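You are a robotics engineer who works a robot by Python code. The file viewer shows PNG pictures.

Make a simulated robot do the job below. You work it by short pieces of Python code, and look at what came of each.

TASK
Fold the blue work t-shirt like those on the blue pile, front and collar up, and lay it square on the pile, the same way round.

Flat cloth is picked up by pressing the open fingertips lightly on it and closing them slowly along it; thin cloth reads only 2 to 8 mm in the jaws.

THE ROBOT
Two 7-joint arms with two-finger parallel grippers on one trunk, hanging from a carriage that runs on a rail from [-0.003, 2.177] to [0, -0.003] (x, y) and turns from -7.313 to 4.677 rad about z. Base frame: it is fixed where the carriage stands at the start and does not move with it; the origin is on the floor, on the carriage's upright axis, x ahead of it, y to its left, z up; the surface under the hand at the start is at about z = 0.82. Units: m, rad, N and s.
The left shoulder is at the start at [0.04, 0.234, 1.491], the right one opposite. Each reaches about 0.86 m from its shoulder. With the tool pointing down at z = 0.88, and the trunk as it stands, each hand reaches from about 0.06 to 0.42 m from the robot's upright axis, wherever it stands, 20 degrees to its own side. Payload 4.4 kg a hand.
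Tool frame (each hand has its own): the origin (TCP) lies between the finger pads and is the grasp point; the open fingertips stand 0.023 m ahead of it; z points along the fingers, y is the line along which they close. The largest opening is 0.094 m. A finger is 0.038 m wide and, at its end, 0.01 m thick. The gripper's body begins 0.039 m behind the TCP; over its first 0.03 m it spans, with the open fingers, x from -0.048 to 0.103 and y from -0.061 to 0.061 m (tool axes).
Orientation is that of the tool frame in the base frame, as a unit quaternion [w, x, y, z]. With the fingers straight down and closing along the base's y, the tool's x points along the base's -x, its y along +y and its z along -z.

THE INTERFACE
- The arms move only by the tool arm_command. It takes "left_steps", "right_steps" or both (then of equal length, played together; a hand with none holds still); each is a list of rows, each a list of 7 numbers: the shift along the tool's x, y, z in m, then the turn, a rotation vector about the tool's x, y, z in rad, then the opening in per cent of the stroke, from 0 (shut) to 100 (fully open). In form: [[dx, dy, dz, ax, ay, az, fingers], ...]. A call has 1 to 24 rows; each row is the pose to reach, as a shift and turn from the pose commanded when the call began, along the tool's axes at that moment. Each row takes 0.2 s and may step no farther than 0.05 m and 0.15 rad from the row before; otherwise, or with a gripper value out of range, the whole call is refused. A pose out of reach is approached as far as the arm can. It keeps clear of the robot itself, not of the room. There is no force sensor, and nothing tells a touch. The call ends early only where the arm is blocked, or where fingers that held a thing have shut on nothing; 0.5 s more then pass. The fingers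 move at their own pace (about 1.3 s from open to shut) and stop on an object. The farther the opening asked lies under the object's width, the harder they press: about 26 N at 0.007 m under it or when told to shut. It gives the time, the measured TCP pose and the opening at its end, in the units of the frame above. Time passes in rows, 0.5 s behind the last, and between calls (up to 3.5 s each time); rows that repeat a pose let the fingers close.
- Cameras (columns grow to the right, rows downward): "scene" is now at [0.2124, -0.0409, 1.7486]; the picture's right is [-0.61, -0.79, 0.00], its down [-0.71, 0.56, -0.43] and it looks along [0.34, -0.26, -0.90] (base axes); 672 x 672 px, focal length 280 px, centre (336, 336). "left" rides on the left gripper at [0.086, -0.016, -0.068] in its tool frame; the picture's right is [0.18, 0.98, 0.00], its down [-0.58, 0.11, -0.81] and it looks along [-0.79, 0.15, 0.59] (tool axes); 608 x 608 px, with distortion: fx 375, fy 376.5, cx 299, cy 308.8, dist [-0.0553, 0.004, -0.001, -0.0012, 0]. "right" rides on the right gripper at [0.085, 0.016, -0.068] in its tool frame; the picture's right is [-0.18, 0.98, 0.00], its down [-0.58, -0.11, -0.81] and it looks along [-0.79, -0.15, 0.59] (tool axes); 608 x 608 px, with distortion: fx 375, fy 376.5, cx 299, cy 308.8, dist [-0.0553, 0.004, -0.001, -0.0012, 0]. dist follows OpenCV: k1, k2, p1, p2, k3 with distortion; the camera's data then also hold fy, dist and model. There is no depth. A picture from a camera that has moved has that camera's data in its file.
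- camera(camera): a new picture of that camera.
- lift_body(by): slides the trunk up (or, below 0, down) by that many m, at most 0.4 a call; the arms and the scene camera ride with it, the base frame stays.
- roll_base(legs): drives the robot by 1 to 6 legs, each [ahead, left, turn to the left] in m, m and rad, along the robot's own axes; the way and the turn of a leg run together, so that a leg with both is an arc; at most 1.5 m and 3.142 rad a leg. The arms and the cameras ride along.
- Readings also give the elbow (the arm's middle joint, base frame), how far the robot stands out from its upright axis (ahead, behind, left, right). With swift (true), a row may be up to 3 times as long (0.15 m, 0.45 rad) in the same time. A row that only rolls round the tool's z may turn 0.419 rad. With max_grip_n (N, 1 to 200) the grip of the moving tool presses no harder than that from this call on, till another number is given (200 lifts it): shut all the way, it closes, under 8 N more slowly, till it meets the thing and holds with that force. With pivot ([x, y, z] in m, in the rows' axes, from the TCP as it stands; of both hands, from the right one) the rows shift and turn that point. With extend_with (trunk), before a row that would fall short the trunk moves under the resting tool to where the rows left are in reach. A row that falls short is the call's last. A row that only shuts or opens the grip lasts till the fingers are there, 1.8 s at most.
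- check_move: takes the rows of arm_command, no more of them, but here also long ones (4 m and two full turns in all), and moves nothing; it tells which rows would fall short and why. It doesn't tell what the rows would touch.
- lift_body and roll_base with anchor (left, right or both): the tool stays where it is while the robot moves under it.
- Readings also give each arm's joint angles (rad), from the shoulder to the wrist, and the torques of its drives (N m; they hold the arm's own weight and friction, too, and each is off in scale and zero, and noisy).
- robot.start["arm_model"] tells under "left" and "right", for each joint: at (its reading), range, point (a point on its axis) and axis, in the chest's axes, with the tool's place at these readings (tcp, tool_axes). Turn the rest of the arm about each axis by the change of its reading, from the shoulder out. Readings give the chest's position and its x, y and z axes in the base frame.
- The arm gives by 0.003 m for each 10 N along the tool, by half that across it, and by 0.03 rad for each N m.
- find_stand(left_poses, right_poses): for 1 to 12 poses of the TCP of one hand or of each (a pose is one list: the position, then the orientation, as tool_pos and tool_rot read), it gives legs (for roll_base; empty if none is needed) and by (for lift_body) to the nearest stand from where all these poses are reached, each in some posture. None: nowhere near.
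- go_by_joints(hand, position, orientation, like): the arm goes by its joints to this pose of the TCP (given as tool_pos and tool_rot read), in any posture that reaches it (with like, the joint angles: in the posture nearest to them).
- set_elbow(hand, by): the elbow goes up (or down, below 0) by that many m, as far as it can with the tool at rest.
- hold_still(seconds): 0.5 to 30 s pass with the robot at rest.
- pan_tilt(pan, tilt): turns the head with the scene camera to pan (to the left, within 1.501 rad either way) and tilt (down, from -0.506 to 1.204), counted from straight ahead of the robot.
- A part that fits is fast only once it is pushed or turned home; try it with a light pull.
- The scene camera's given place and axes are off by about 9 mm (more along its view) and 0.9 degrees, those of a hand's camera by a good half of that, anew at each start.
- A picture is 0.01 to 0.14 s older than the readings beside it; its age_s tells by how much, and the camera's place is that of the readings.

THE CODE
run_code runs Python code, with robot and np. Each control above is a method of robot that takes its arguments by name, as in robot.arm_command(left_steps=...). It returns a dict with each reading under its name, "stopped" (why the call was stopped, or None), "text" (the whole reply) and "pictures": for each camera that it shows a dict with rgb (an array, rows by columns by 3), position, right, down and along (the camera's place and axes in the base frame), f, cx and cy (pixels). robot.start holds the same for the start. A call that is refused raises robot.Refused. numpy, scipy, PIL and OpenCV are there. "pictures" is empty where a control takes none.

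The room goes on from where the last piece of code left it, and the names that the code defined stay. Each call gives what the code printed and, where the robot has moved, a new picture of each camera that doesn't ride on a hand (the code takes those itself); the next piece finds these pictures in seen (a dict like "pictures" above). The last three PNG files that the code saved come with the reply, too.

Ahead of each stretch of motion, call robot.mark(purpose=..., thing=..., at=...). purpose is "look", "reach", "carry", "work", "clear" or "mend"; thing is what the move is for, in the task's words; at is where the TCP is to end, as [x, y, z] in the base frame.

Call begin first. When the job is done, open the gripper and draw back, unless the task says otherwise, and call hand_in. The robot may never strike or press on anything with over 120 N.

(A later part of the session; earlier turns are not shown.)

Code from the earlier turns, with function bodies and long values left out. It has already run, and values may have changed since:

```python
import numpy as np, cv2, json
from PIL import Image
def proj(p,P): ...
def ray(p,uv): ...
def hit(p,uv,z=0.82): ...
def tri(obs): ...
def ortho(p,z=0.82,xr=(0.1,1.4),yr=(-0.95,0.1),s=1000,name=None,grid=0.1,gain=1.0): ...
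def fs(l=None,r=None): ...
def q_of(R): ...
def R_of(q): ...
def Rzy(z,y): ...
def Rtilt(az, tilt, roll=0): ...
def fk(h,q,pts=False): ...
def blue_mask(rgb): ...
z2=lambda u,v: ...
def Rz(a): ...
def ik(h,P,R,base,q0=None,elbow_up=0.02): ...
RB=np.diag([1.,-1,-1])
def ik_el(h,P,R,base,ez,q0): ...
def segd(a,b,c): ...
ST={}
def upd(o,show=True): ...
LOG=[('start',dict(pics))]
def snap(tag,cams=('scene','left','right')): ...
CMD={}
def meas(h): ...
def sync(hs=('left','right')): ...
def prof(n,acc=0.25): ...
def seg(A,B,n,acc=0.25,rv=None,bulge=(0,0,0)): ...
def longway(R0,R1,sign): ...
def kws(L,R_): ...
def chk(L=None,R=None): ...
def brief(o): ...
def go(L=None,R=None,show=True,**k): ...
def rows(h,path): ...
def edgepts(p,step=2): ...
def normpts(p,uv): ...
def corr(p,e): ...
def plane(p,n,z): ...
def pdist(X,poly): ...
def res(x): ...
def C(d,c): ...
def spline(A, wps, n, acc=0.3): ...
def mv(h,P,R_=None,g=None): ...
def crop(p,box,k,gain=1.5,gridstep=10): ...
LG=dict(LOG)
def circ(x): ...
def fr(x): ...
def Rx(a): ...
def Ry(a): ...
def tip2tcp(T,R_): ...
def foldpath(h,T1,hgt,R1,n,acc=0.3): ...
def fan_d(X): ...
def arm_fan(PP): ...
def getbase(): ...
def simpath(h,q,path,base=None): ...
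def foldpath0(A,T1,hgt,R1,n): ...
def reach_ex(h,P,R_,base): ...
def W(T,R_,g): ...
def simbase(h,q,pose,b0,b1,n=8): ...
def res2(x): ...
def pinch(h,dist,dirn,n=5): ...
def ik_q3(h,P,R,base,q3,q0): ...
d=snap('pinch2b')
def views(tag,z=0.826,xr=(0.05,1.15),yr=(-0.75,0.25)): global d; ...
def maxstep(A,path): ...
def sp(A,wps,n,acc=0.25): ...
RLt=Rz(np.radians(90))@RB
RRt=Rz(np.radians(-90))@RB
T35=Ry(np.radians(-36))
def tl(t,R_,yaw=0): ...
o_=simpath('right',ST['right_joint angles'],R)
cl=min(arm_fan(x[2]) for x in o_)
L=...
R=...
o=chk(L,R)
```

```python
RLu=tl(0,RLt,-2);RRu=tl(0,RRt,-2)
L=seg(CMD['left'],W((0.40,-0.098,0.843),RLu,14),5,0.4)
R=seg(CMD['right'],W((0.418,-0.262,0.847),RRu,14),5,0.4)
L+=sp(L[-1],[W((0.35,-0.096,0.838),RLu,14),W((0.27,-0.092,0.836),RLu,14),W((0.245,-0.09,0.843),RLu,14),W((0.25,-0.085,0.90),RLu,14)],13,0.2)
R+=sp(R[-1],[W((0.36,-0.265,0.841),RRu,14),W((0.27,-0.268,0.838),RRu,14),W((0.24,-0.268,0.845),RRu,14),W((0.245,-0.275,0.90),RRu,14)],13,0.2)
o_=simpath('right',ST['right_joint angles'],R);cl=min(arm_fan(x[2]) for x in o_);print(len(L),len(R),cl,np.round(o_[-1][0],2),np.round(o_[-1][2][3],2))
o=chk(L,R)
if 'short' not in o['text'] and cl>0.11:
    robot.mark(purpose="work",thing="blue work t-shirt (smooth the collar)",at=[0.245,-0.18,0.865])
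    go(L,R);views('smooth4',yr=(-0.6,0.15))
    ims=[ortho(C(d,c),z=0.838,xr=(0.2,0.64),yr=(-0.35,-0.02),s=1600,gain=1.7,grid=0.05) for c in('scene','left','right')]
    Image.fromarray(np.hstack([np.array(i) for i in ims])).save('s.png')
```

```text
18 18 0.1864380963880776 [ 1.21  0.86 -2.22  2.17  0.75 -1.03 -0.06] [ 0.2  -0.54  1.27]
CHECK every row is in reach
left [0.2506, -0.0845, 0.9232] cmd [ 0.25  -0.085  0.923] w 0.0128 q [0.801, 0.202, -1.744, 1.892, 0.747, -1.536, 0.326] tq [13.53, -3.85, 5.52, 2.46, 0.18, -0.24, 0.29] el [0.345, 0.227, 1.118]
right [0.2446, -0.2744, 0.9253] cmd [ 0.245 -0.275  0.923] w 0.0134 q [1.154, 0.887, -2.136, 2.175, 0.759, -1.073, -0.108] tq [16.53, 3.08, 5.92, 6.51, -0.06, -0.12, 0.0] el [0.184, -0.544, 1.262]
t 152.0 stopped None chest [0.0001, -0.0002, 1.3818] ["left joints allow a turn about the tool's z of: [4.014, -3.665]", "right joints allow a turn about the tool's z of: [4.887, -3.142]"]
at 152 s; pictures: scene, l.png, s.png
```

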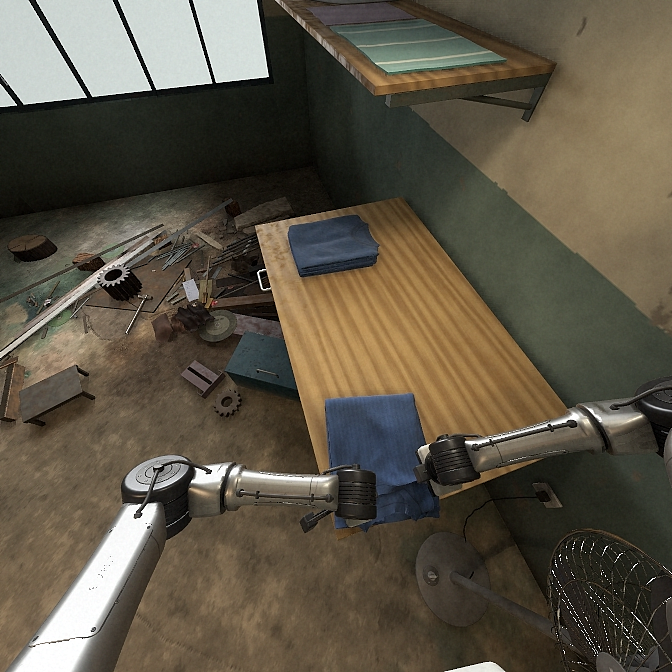

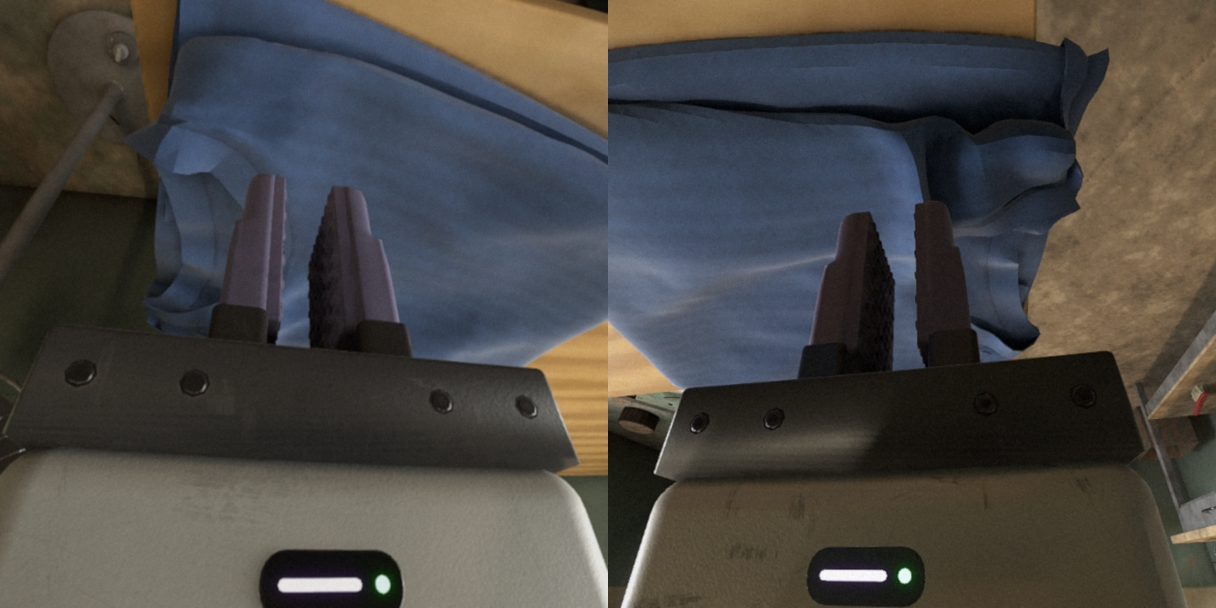

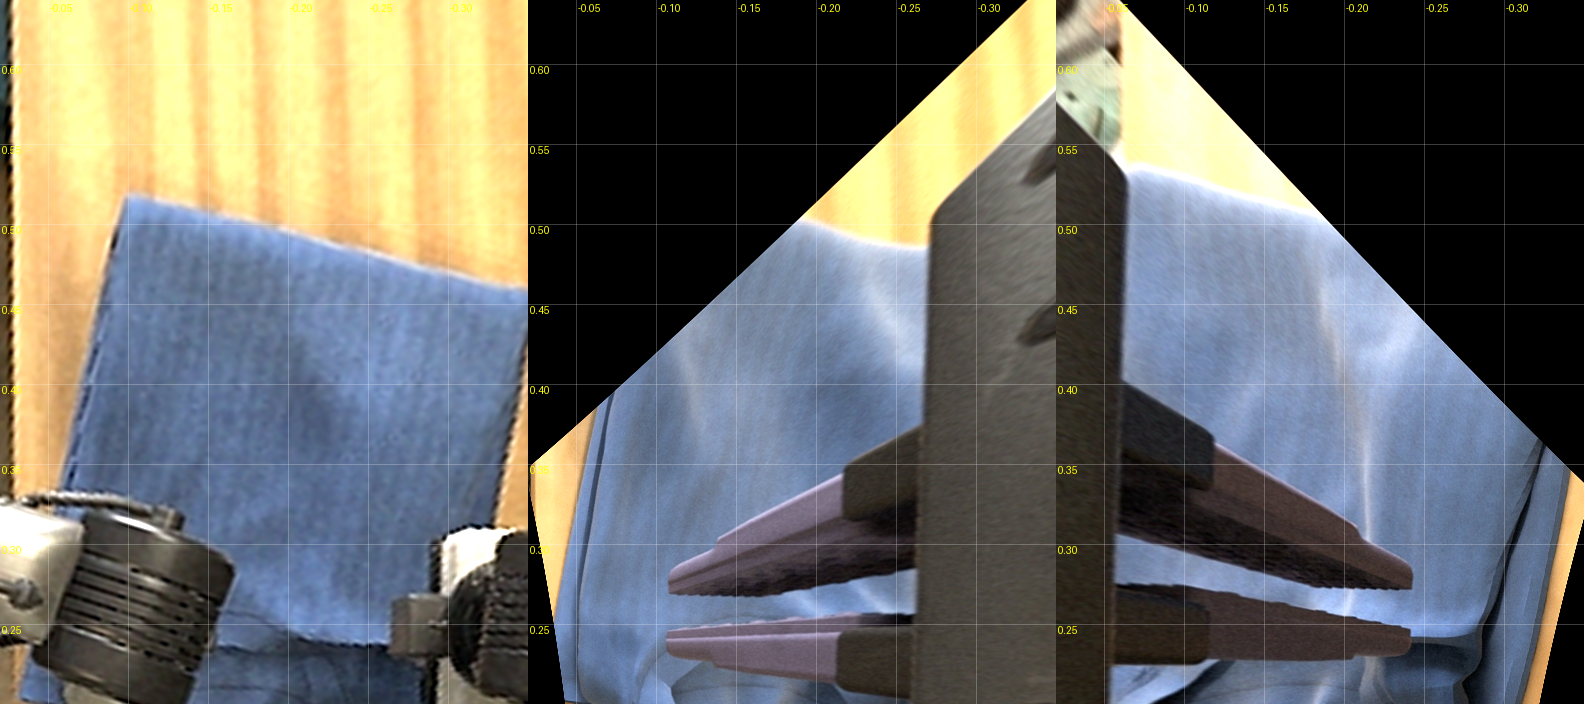

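```python
ims=[ortho(C(d,c),z=0.835,xr=(0.08,0.56),yr=(-0.40,0.0),s=1400,gain=1.7,grid=0.05) for c in('scene','left','right')]
Image.fromarray(np.hstack([np.array(i) for i in ims])).save('s.png')
crop(d['scene'],(310,380,460,545),7,2.0).save('l.png')
```

```text
at 152 s; pictures: s.png, l.png
```

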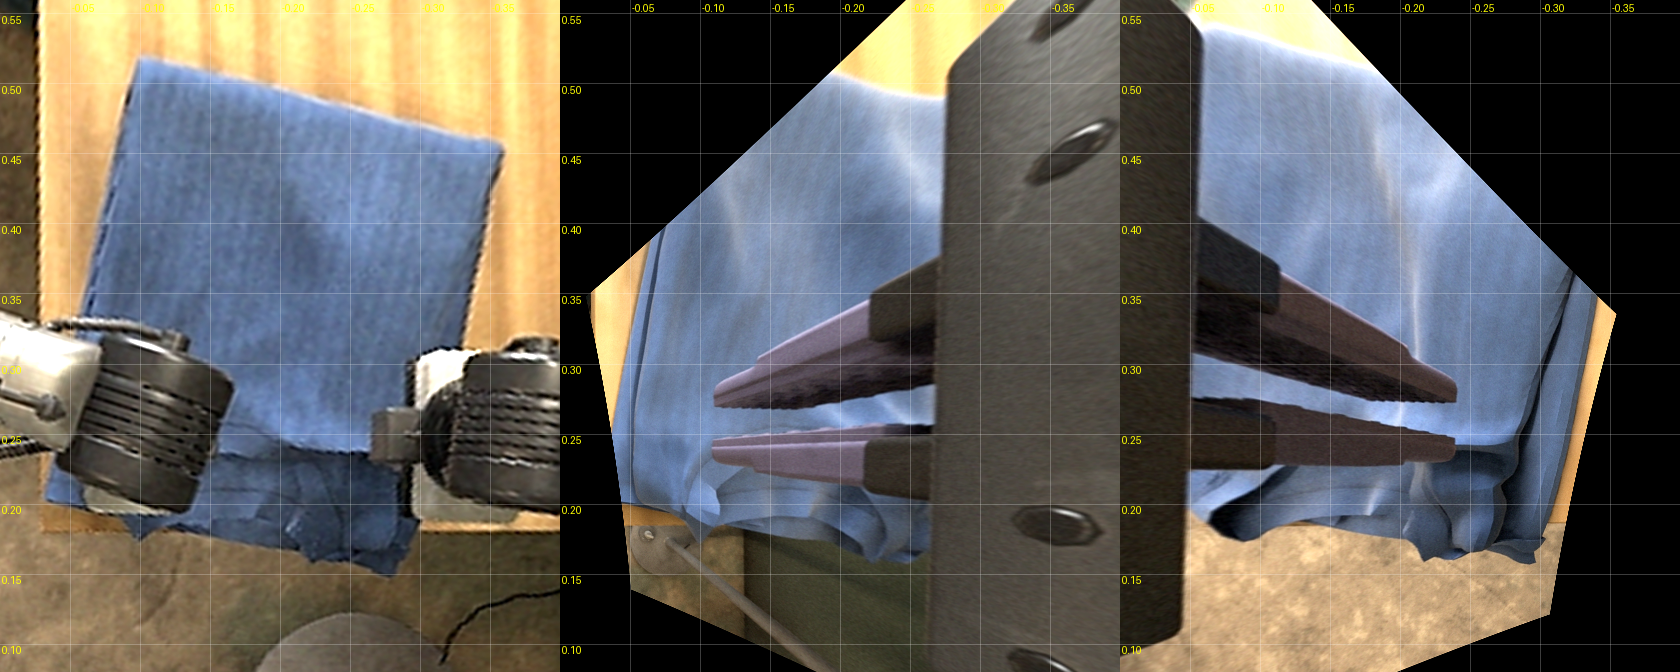

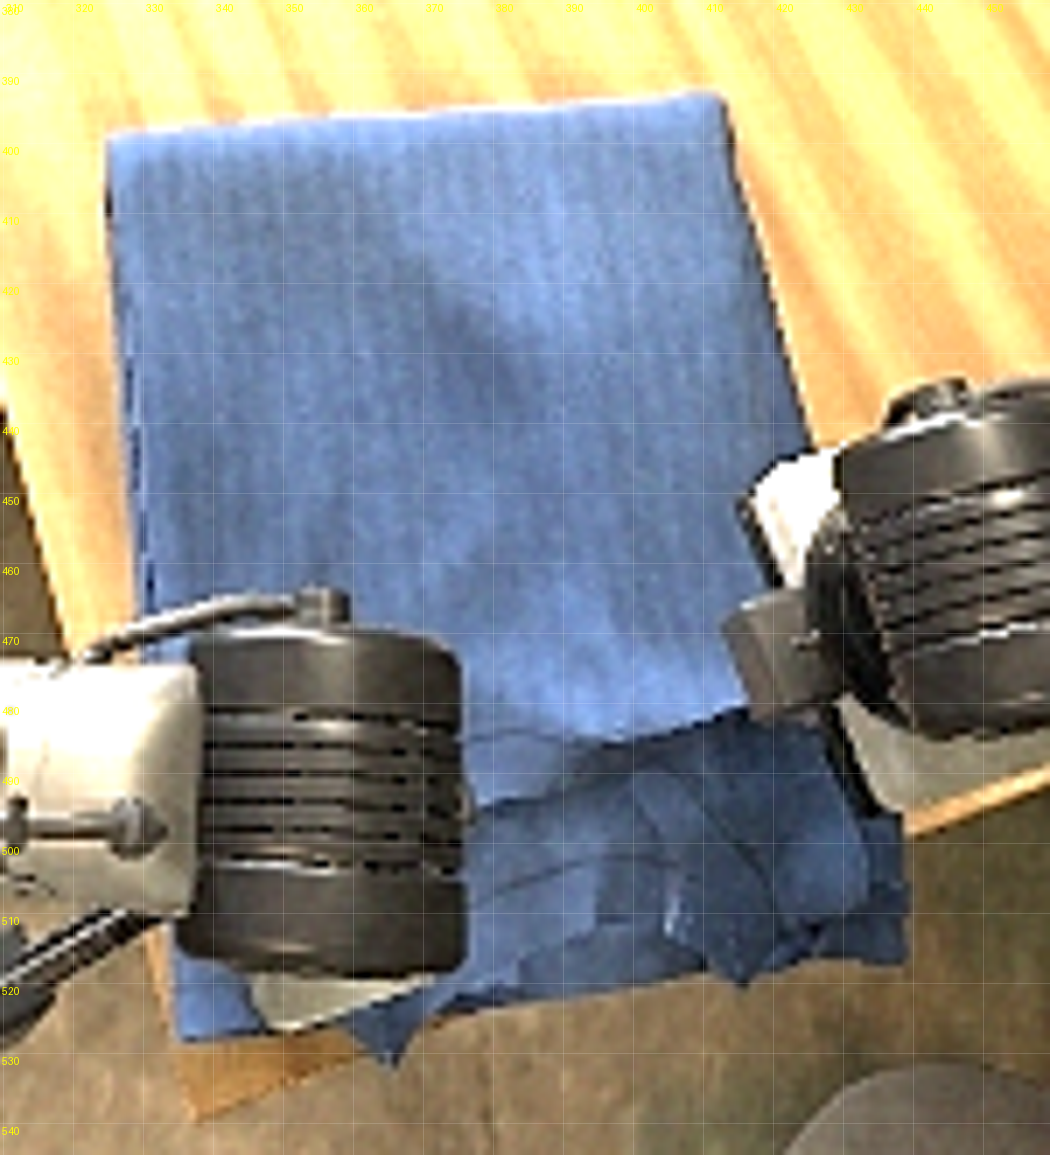

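```python
# chest's lower front corner from two head poses (mirror symmetry)
p1=C(LG['start'],'scene');r1=ray(p1,(467,498));o1=p1['position']-[0,0,1.4908]
p2=C(dict(LOG)['rel2'],'scene');B=Rz(np.arctan2(-0.9149,0.4036));r2=B.T@ray(p2,(197,598));o2=B.T@(p2['position']-[0,0,1.1615])
for yy in (0.12,0.14,0.16): print(np.round(o1+r1*(-yy-o1[1])/r1[1],3),np.round(o2+r2*(yy-o2[1])/r2[1],3))
Rp_=lambda az,t: Rz(np.radians(az))@Ry(np.radians(-t))@RB
R=sp(CMD['right'],[W((0.45,-0.25,0.94),Rp_(-50,20),14),W((0.72,-0.2,0.95),Rp_(-12,48),14)],12,0.15)
o_=simpath('right',ST['right_joint angles'],R);print(len(R),np.round(o_[-1][0],2),max(x[1] for x in o_))
b1=(0,np.radians(70),1.38);b2=(0,np.radians(70),1.06)
o1_=simbase('right',o_[-1][0],R[-1],getbase(),b1,12);print(np.round(o1_[-1][0],2),np.round(o1_[-1][2][3],2),max(x[1] for x in o1_))
o2_=simbase('right',o1_[-1][0],R[-1],b1,b2,8);print(np.round(o2_[-1][0],2),np.round(o2_[-1][2][3],2),max(x[1] for x in o2_))
Rx_=seg(R[-1],W((1.07,-0.185,0.885),Rp_(-10,62),14),12)
o3_=simpath('right',o2_[-1][0],Rx_,b2);print(np.round(o3_[-1][0],2),np.round(o3_[-1][2][3],2),max(x[1] for x in o3_),reach_ex('right',Rx_[-1][0],Rx_[-1][1],b2))
```

```text
[ 0.112 -0.12  -0.055] [ 0.115  0.12  -0.055]
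[ 0.089 -0.14  -0.131] [ 0.086  0.14  -0.144]
[ 0.065 -0.16  -0.207] [ 0.058  0.16  -0.234]
14 [ 1.33  0.07 -2.25  0.86  0.65 -0.62 -1.37] 0.00011958443158033732
[ 1.28  1.89 -2.55  1.81 -0.1  -0.89 -0.46] [ 0.54 -0.26  1.38] 0.0001749889690418661
[ 1.88  2.55 -1.53  2.2   0.77 -1.45 -2.15] [ 0.36 -0.39  0.97] 0.00013310549313110665
[ 2.18  1.65 -2.51  0.56  1.09 -0.39 -2.29] [ 0.59 -0.17  1.03] 0.00012381856553740766 0.690797206038178
at 152 s; pictures: none, as the robot has not moved
```

```python
L=seg(CMD['left'],mv('left',(0.33,0.0,0.99)),len(R),0.4)
o=chk(L,R)
if 'short' not in o['text']:
    robot.mark(purpose="reach",thing="blue pile (to draw it into reach)",at=[1.06,-0.185,0.89])
    go(L,R);views('out5',yr=(-0.6,0.15))
    crop(d['scene'],(310,380,460,545),7,2.0).save('l.png')
    hd=getbase()[1]
    o=upd(robot.roll_base(legs=[[0,0,float(np.radians(70)-hd)]],anchor='right'),False);sync();brief(o)
    o=upd(robot.pan_tilt(pan=-1.5,tilt=0.85),False)
    print(np.degrees(getbase()[1]),getbase())
```

```text
CHECK every row is in reach
left [0.3306, -0.0001, 0.9898] cmd [0.33 0.   0.99] w 0.0128 q [0.965, 0.478, -1.651, 2.086, 0.922, -1.531, 0.195] tq [15.85, -0.34, 5.82, 1.83, 0.15, -0.27, 0.28] el [0.38, 0.322, 1.182]
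right [0.7036, -0.197, 0.9658] cmd [ 0.7033 -0.1964  0.9654] w 0.0134 q [1.288, 0.094, -2.133, 0.855, 0.613, -0.654, -1.461] tq [32.21, -1.01, 5.91, -2.54, -0.74, -0.2, 0.0] el [0.352, -0.303, 1.261]
t 155.2 stopped None chest [0.0, -0.0003, 1.3816] ["left joints allow a turn about the tool's z of: [3.665, -3.316]", "right joints allow a turn about the tool's z of: [5.76, -1.745]"]
left [0.0681, 0.3232, 0.9898] cmd [0.0681 0.3232 0.9898] w 0.0128 q [0.965, 0.476, -1.651, 2.084, 0.92, -1.531, 0.194] tq [16.03, -0.13, 6.18, 2.07, 0.17, -0.29, 0.27] el [-0.237, 0.438, 1.182]
right [0.6999, -0.2095, 0.9654] cmd [ 0.6999 -0.2095  0.9654] w 0.0134 q [1.148, 1.829, -2.485, 1.801, -0.112, -0.899, -0.346] tq [-2.99, 6.76, 2.75, -1.4, -0.49, -0.97, -0.08] el [0.547, -0.254, 1.391]
t 166.6 stopped None chest [0.0001, -0.0003, 1.3821] []
68.99128495553903 (-0.0003, np.float64(1.2041250776557857), 1.3821)
at 169 s; pictures: scene, s.png, l.png
```

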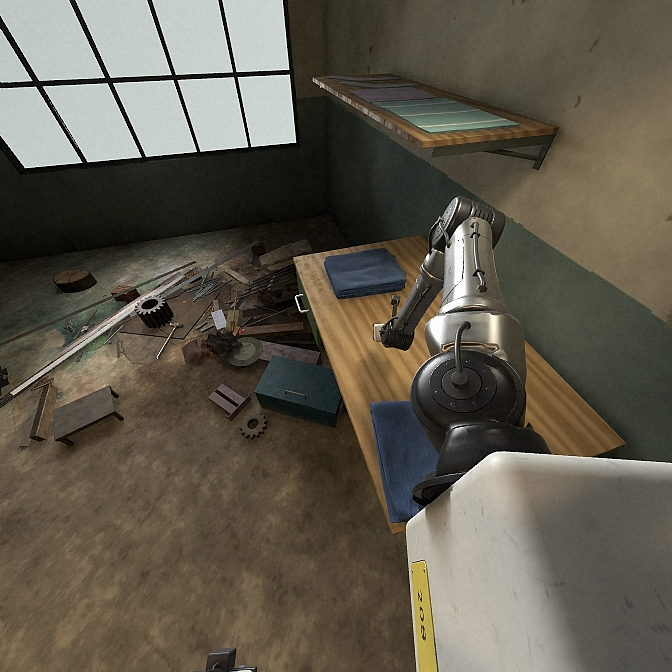

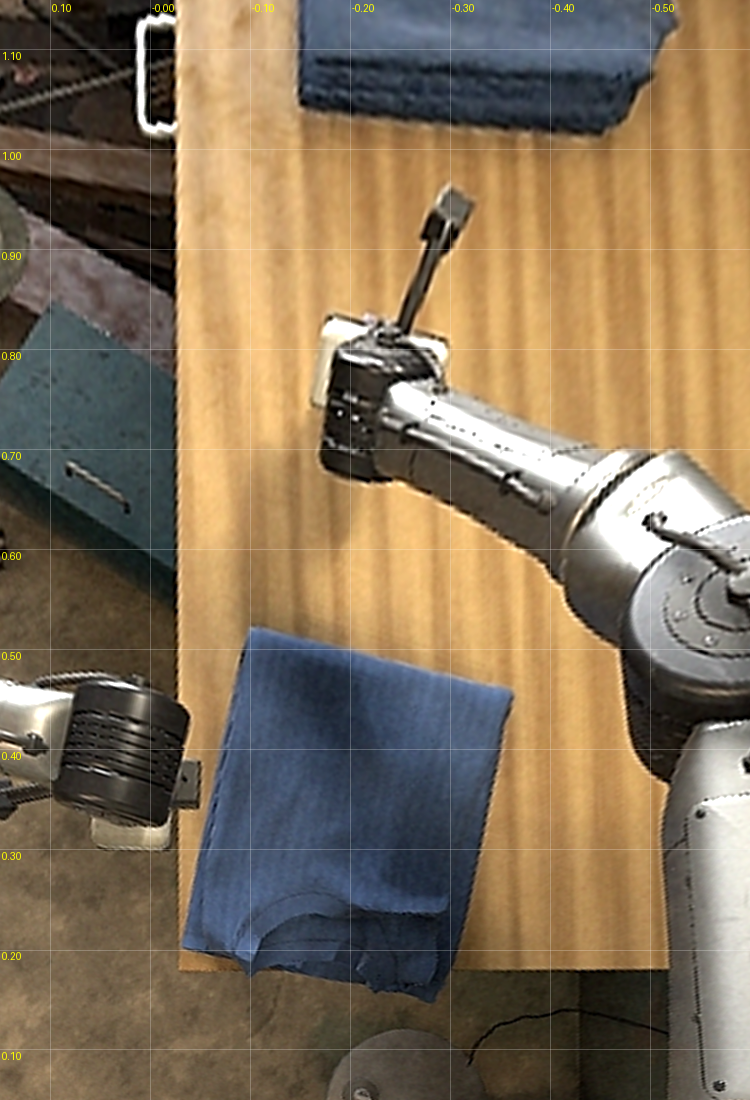

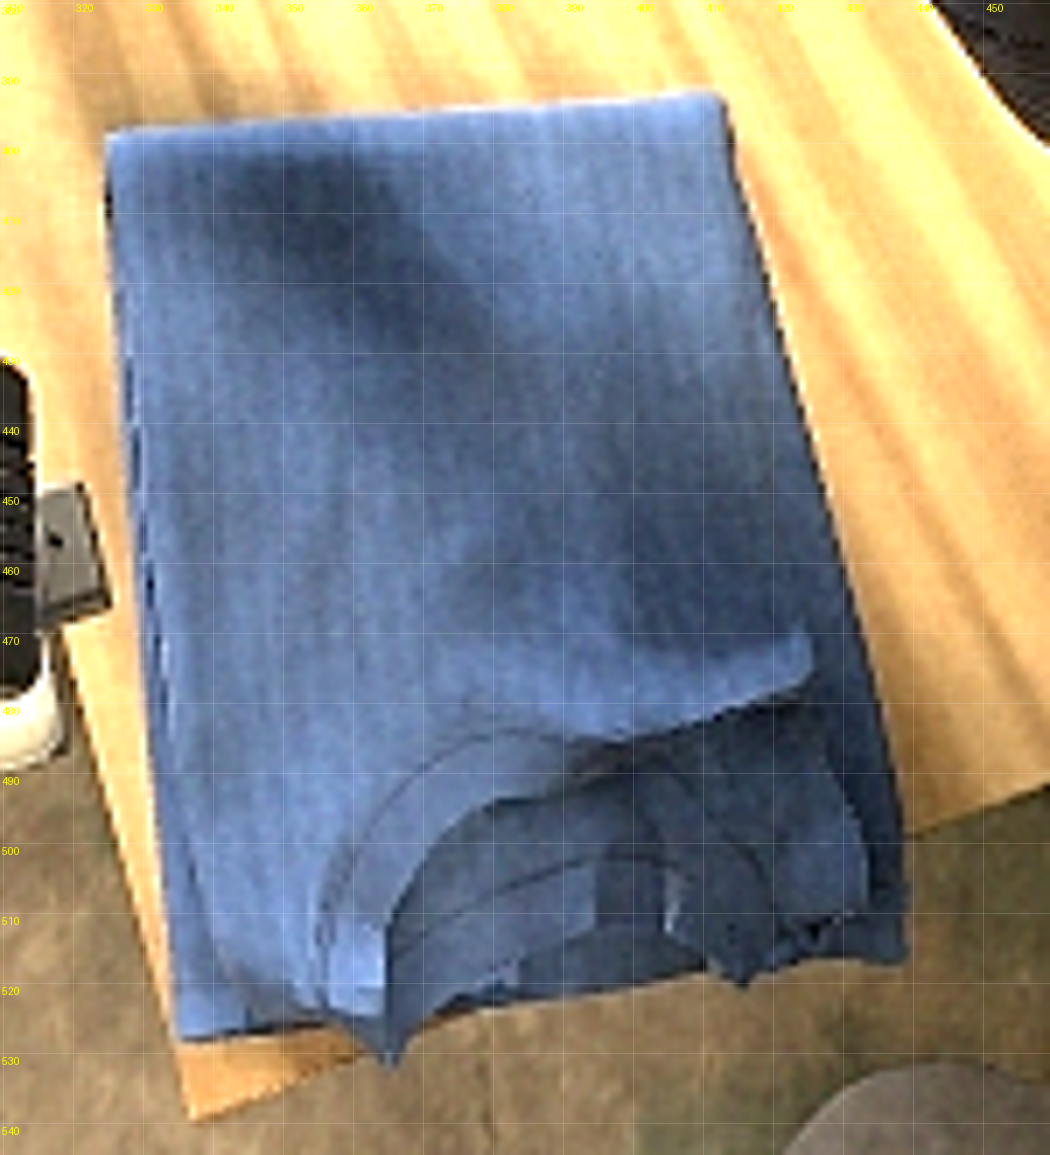

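```python
R=sp(CMD['right'],[W((0.925,-0.18,0.955),Rp_(-10,50),14)],8,0.35)
o_=simpath('right',ST['right_joint angles'],R);print(len(R),np.round(o_[-1][0],2),max(x[1] for x in o_),reach_ex('right',R[-1][0],R[-1][1],getbase()))
b1=getbase();b2=(0,b1[1],1.06)
o2_=simbase('right',o_[-1][0],R[-1],b1,b2,8);print(np.round(o2_[-1][0],2),np.round(o2_[-1][2][3],2),max(x[1] for x in o2_))
Rx_=seg(R[-1],W((1.07,-0.185,0.885),Rp_(-10,62),14),12)
o3_=simpath('right',o2_[-1][0],Rx_,b2);print(np.round(o3_[-1][0],2),np.round(o3_[-1][2][3],2),max(x[1] for x in o3_))
o=chk(None,R)
if 'short' not in o['text']:
    go(None,R)
    o=upd(robot.lift_body(by=-0.32,anchor='right'),False);sync();brief(o)
    views('low5',z=0.868,xr=(0.9,1.45),yr=(-0.65,0.0))
```

```text
8 [ 1.1   1.49 -2.48  1.02  0.08 -0.35 -0.31] 9.785063974842663e-05 0.6420123894419943
[ 1.    2.11 -1.39  1.47  1.06 -0.75 -1.95] [ 0.5  -0.29  1.15] 0.00018094383127244165
[ 1.01  1.59 -1.57  0.55  1.24 -0.33 -2.21] [ 0.59 -0.16  1.05] 0.0001626480580792351
CHECK every row is in reach
left [0.0681, 0.3231, 0.9898] cmd [0.0681 0.3232 0.9898] w 0.0128 q [0.969, 0.476, -1.66, 2.08, 0.92, -1.524, 0.195] tq [15.88, -0.2, 6.36, 2.12, 0.1, -0.26, 0.21] el [-0.237, 0.438, 1.185]
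right [0.9071, -0.1769, 0.9698] cmd [ 0.9076 -0.1769  0.9698] w 0.0134 q [0.852, 1.501, -2.189, 1.018, 0.113, -0.354, -0.38] tq [5.1, 13.12, 2.16, -7.47, -0.15, -1.21, -0.15] el [0.59, -0.155, 1.336]
t 170.5 stopped None chest [0.0, -0.0004, 1.384] ["right joints allow a turn about the tool's z of: [3.491, -2.618]"]
left [0.0679, 0.3232, 0.67] cmd [0.0679 0.3232 0.67  ] w 0.0128 q [0.965, 0.478, -1.651, 2.084, 0.92, -1.531, 0.194] tq [15.62, -0.95, 6.26, 2.31, 0.08, -0.33, 0.3] el [-0.238, 0.438, 0.863]
right [0.9075, -0.1769, 0.9709] cmd [ 0.9075 -0.1769  0.9709] w 0.0134 q [0.553, 2.157, -1.314, 1.468, 1.164, -0.506, -1.738] tq [0.4, 15.4, 6.26, -7.23, -0.69, 0.32, -0.02] el [0.508, -0.248, 1.222]
t 175.8 stopped None chest [0.0001, -0.0003, 1.0625] []
at 176 s; pictures: scene, s.png, l.png
```

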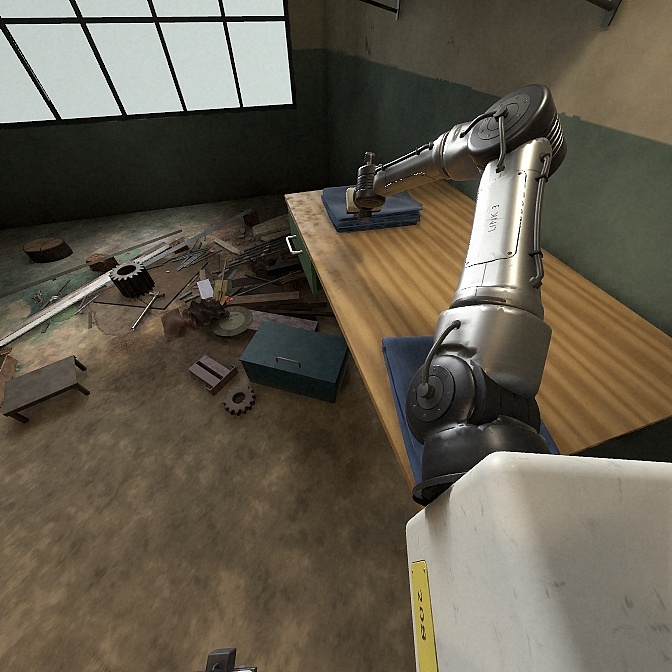

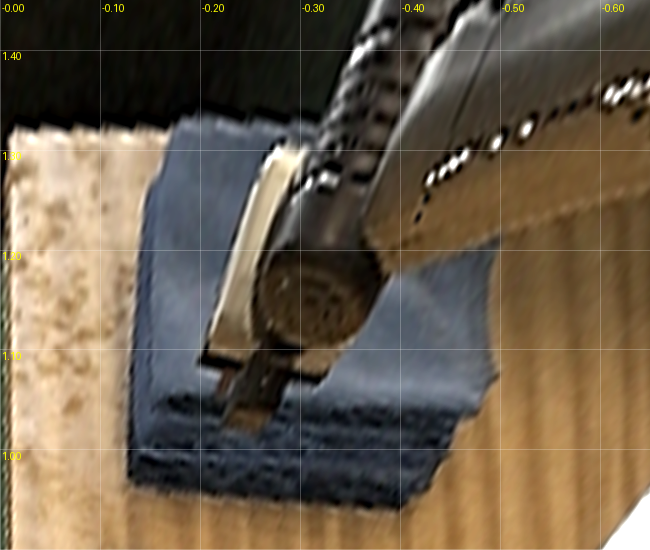

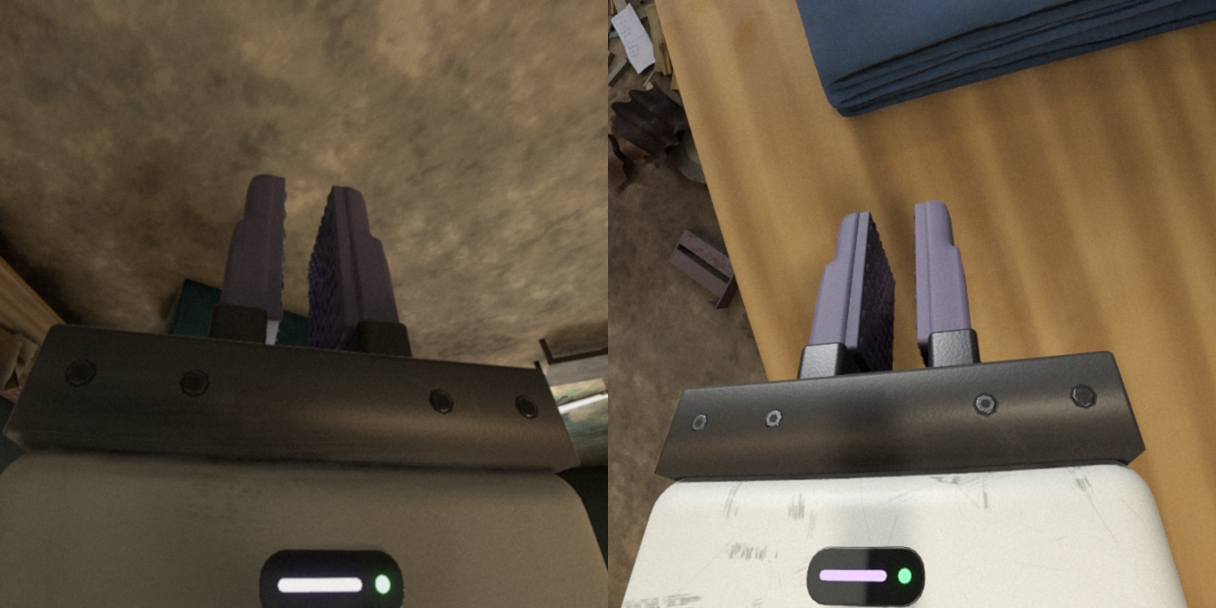

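```python
dA=d
for t in (58,62,66,70):
  for x_ in (1.07,1.08,1.09):
    w=W((x_,-0.185,0.878),Rp_(-10,t),0);print(t,x_,round(reach_ex('right',w[0],w[1],getbase()),4),end=' | ')
  print()
R=sp(CMD['right'],[W((1.07,-0.185,0.915),Rp_(-10,64),14)],9,0.4)
o=chk(None,R)
if 'short' not in o['text']:
    go(None,R);d=snap('hover5')
    ims=[ortho(C(x,'right'),z=0.868,xr=(0.98,1.22),yr=(-0.36,-0.08),s=2400,gain=1.9,grid=0.05) for x in(dA,d)]
    Image.fromarray(np.hstack([np.array(i) for i in ims])).save('s.png')
    Image.fromarray(np.clip(d['right']['rgb']*1.5,0,255).astype(np.uint8)).save('l.png')
```

```text
58 1.07 0.697 | 58 1.08 0.7068 | 58 1.09 0.7166 | 
62 1.07 0.6921 | 62 1.08 0.7019 | 62 1.09 0.7117 | 
66 1.07 0.6883 | 66 1.08 0.698 | 66 1.09 0.7078 | 
70 1.07 0.6855 | 70 1.08 0.6952 | 70 1.09 0.705 | 
CHECK every row is in reach
left [0.0679, 0.3233, 0.6698] cmd [0.0679 0.3232 0.67  ] w 0.0128 q [0.965, 0.478, -1.651, 2.084, 0.92, -1.531, 0.194] tq [15.24, -0.61, 6.11, 2.26, 0.1, -0.25, 0.3] el [-0.237, 0.438, 0.863]
right [1.049, -0.181, 0.924] cmd [ 1.0496 -0.1814  0.9251] w 0.0134 q [0.508, 1.649, -1.112, 0.637, 1.136, -0.326, -2.056] tq [4.12, 18.99, 4.47, -6.14, -0.6, 0.73, 0.0] el [0.588, -0.171, 1.071]
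t 178.0 stopped None chest [-0.0, -0.0002, 1.0625] ["right joints allow a turn about the tool's z of: [5.061, -0.873]"]
at 178 s; pictures: scene, s.png, l.png
```

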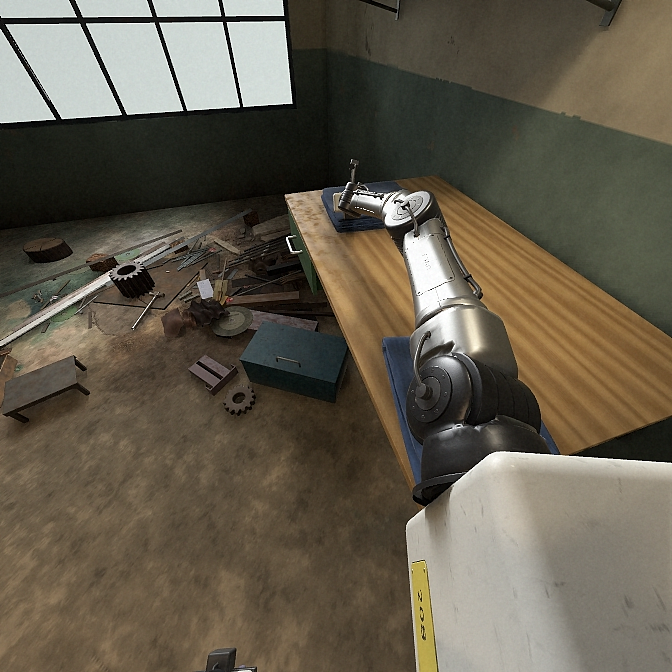

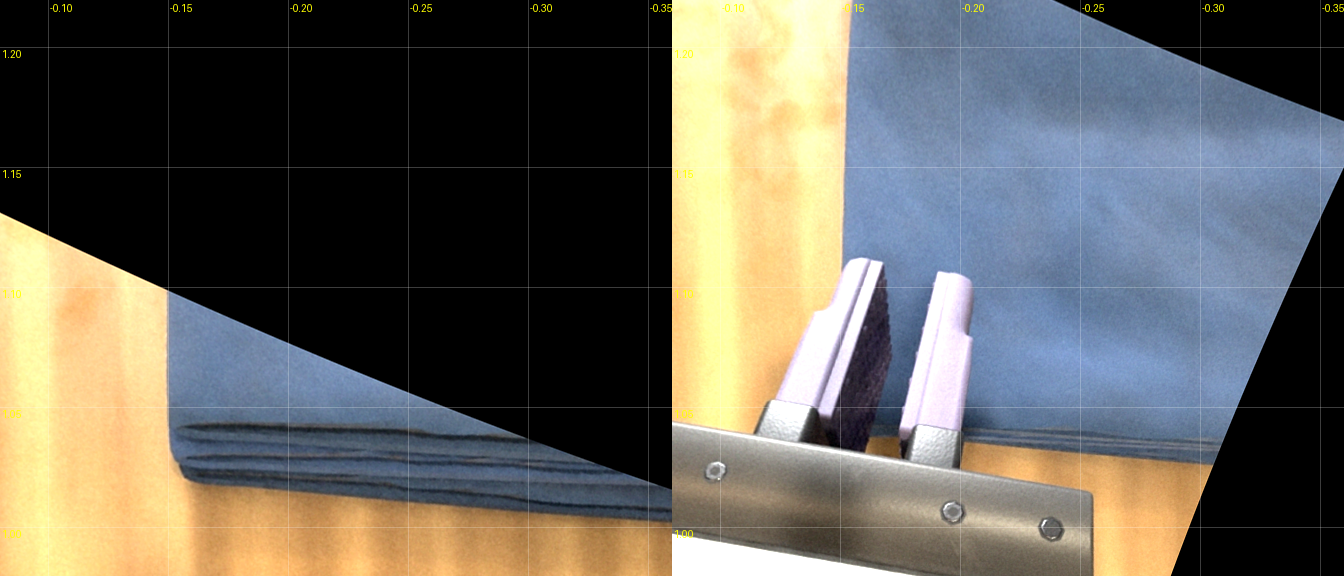

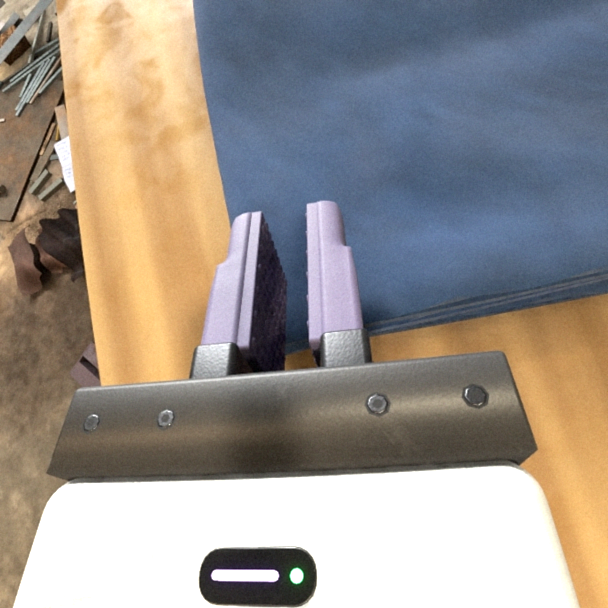

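```python
R=seg(CMD['right'],W((1.076,-0.187,0.884),Rp_(-10,65),14),6,0.45)
o=chk(None,R)
if 'short' not in o['text']:
    go(None,R);d=snap('touch5')
    Image.fromarray(np.clip(d['right']['rgb']*1.5,0,255).astype(np.uint8)).save('l.png')
```

```text
CHECK every row is in reach
left [0.0709, 0.3228, 0.6695] cmd [0.0679 0.3232 0.67  ] w 0.0128 q [0.963, 0.476, -1.653, 2.082, 0.92, -1.529, 0.194] tq [15.08, -0.01, 6.55, 1.81, 0.12, -0.33, 0.25] el [-0.237, 0.437, 0.863]
right [1.0592, -0.1855, 0.9013] cmd [ 1.0555 -0.1834  0.8937] w 0.0134 q [0.513, 1.553, -1.094, 0.494, 1.138, -0.267, -2.108] tq [1.47, 9.91, 1.37, -0.24, 0.26, -1.03, -0.09] el [0.593, -0.154, 1.04]
t 179.7 stopped None chest [0.0023, -0.0006, 1.0626] ["right joints allow a turn about the tool's z of: [5.061, -0.873]"]
at 180 s; pictures: scene, l.png
```

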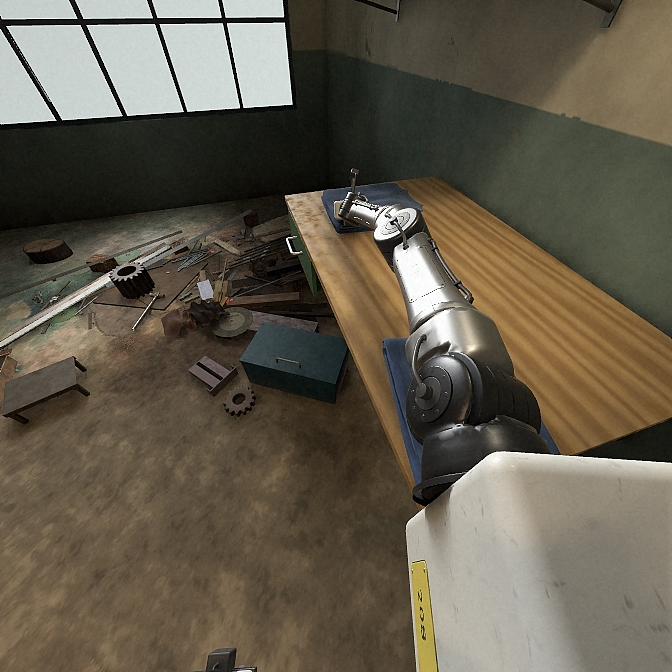

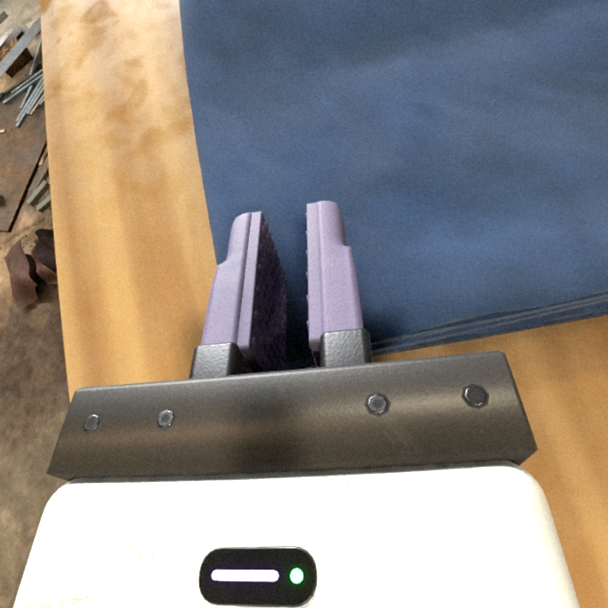

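```python
dB=d
robot.mark(purpose="carry",thing="blue pile (draw it into reach)",at=[1.03,-0.18,0.90])
R=seg(CMD['right'],mv('right',CMD['right'][0]+[-0.025,0.002,0]),6,0.3)
go(None,R);d=snap('drag5')
ims=[ortho(C(x,'right'),z=0.868,xr=(0.98,1.22),yr=(-0.36,-0.08),s=2400,gain=1.9,grid=0.05) for x in(dB,d)]
Image.fromarray(np.hstack([np.array(i) for i in ims])).save('s.png')
```

```text
left [0.0707, 0.3227, 0.6697] cmd [0.0679 0.3232 0.67  ] w 0.0128 q [0.963, 0.478, -1.653, 2.084, 0.92, -1.531, 0.194] tq [15.09, -0.96, 5.91, 2.64, 0.01, -0.25, 0.24] el [-0.237, 0.438, 0.863]
right [1.0345, -0.1831, 0.9013] cmd [ 1.0305 -0.1814  0.8937] w 0.0134 q [0.452, 1.705, -1.251, 0.798, 0.723, -0.302, -1.459] tq [1.22, 11.27, 1.96, -0.38, 0.4, 0.22, -0.12] el [0.583, -0.182, 1.085]
t 181.1 stopped None chest [0.0021, -0.0006, 1.0625] ["right joints allow a turn about the tool's z of: [4.887, -4.189]"]
at 181 s; pictures: scene, s.png
```

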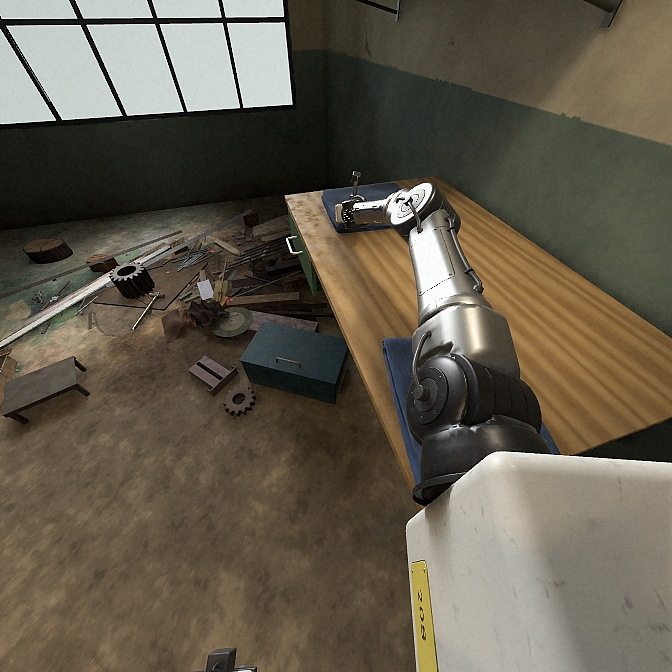

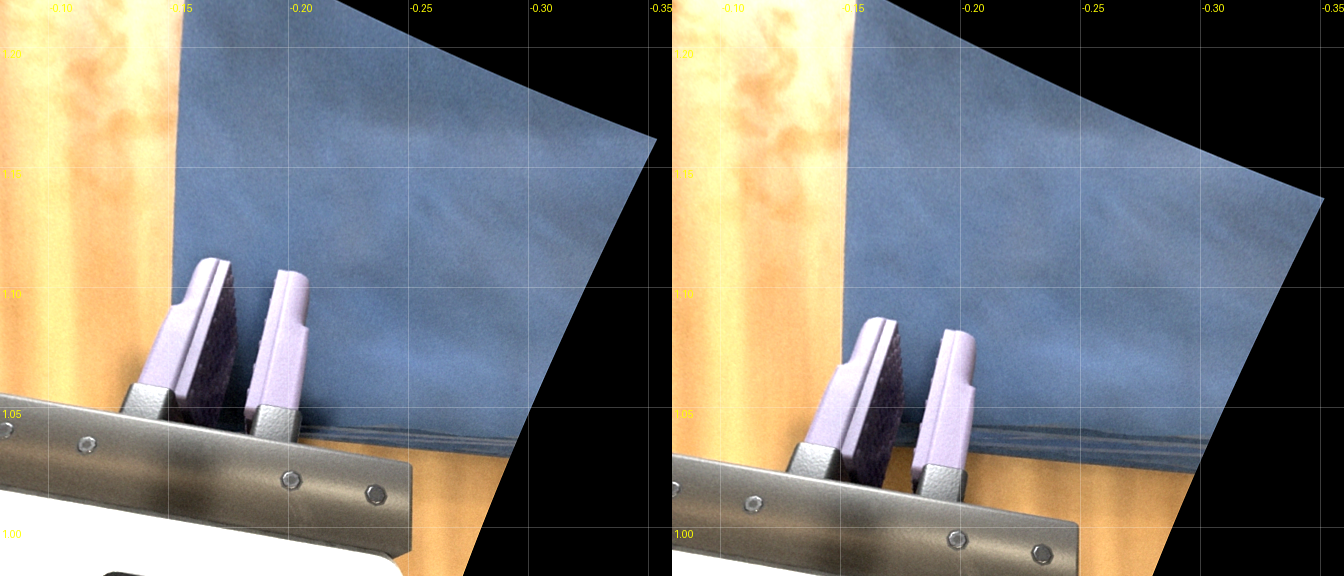

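```python
RT=Rp_(-10,65)
R=sp(CMD['right'],[W((1.035,-0.185,0.897),RT,14),W((1.008,-0.185,0.885),RT,14),W((1.005,-0.187,0.853),RT,14)],6)
R+=seg(R[-1],W((1.034,-0.19,0.851),RT,14),6,0.4)
o=chk(None,R)
if 'short' not in o['text']:
    robot.mark(purpose="look",thing="blue pile (feel whether it slides)",at=[1.013,-0.186,0.86])
    go(None,R);d=snap('push5')
    ims=[ortho(C(x,'right'),z=0.868,xr=(0.98,1.22),yr=(-0.36,-0.08),s=2400,gain=1.9,grid=0.05) for x in(dB,d)]
    Image.fromarray(np.hstack([np.array(i) for i in ims])).save('s.png')
```

```text
CHECK every row is in reach
left [0.0677, 0.3234, 0.6698] cmd [0.0679 0.3232 0.67  ] w 0.0128 q [0.963, 0.478, -1.651, 2.084, 0.92, -1.531, 0.194] tq [15.25, 0.13, 6.43, 2.22, 0.05, -0.29, 0.26] el [-0.238, 0.438, 0.863]
right [1.0131, -0.1851, 0.8599] cmd [ 1.0135 -0.1864  0.8607] w 0.0134 q [0.55, 1.707, -1.442, 0.888, 0.459, -0.325, -1.122] tq [2.65, 17.89, 4.08, -8.72, -0.49, -0.67, 0.03] el [0.581, -0.188, 1.082]
t 183.8 stopped None chest [-0.0001, -0.0001, 1.0625] ["right joints allow a turn about the tool's z of: [5.585, -3.84]"]
at 184 s; pictures: scene, s.png
```

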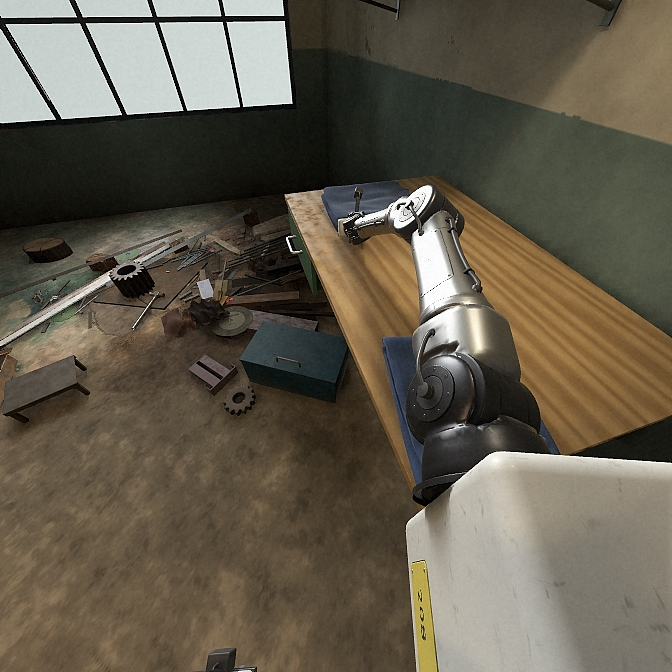

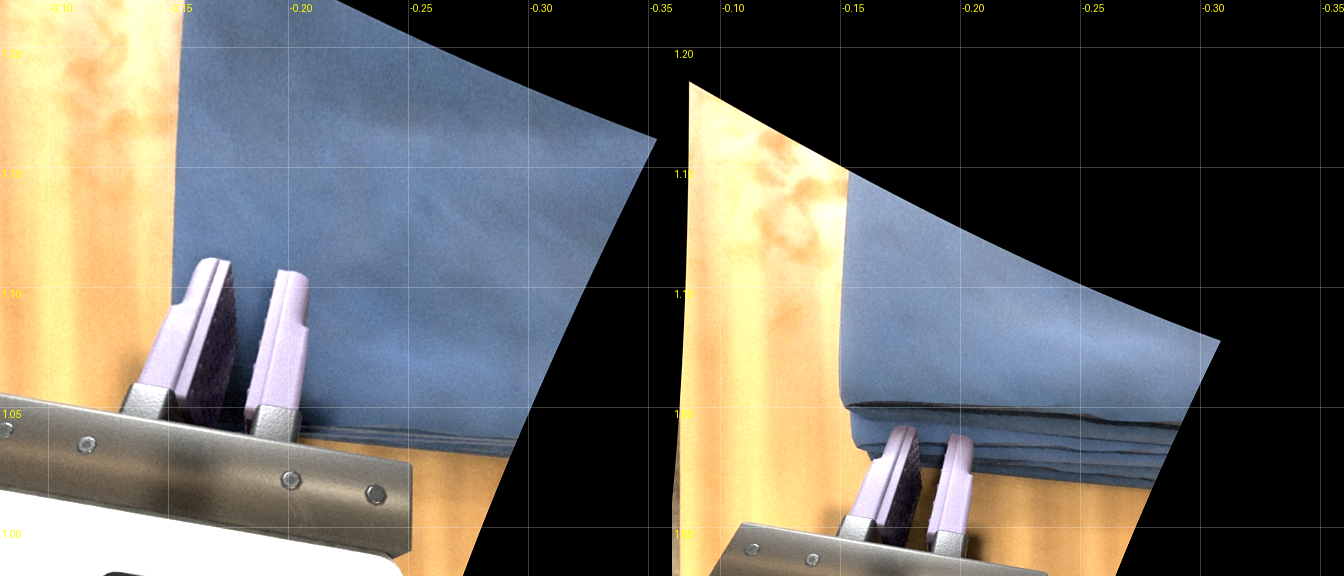

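```python
dC=d
R=seg(CMD['right'],W((1.044,-0.191,0.851),RT,14),4,0.4)
go(None,R);d=snap('push5b')
ims=[ortho(C(x,'right'),z=0.868,xr=(0.98,1.22),yr=(-0.36,-0.08),s=2400,gain=1.9,grid=0.05) for x in(dC,d)]
Image.fromarray(np.hstack([np.array(i) for i in ims])).save('s.png')
a=np.array(crop(dict(LOG)['low5']['scene'],(310,170,440,245),6,1.8));b=np.array(crop(d['scene'],(310,170,440,245),6,1.8))
Image.fromarray(np.vstack([a,b])).save('l.png')
```

```text
left [0.0677, 0.3234, 0.6698] cmd [0.0679 0.3232 0.67  ] w 0.0128 q [0.963, 0.478, -1.651, 2.084, 0.92, -1.531, 0.194] tq [15.33, -0.07, 6.52, 1.47, 0.16, -0.29, 0.18] el [-0.237, 0.438, 0.863]
right [1.0234, -0.1869, 0.86] cmd [ 1.0235 -0.1874  0.8607] w 0.0134 q [0.524, 1.669, -1.403, 0.799, 0.548, -0.284, -1.227] tq [3.51, 18.5, 4.17, -8.34, -0.53, -0.41, -0.01] el [0.585, -0.18, 1.07]
t 185.0 stopped None chest [-0.0001, -0.0001, 1.0625] ["right joints allow a turn about the tool's z of: [4.538, -3.84]"]
at 185 s; pictures: scene, s.png, l.png
```

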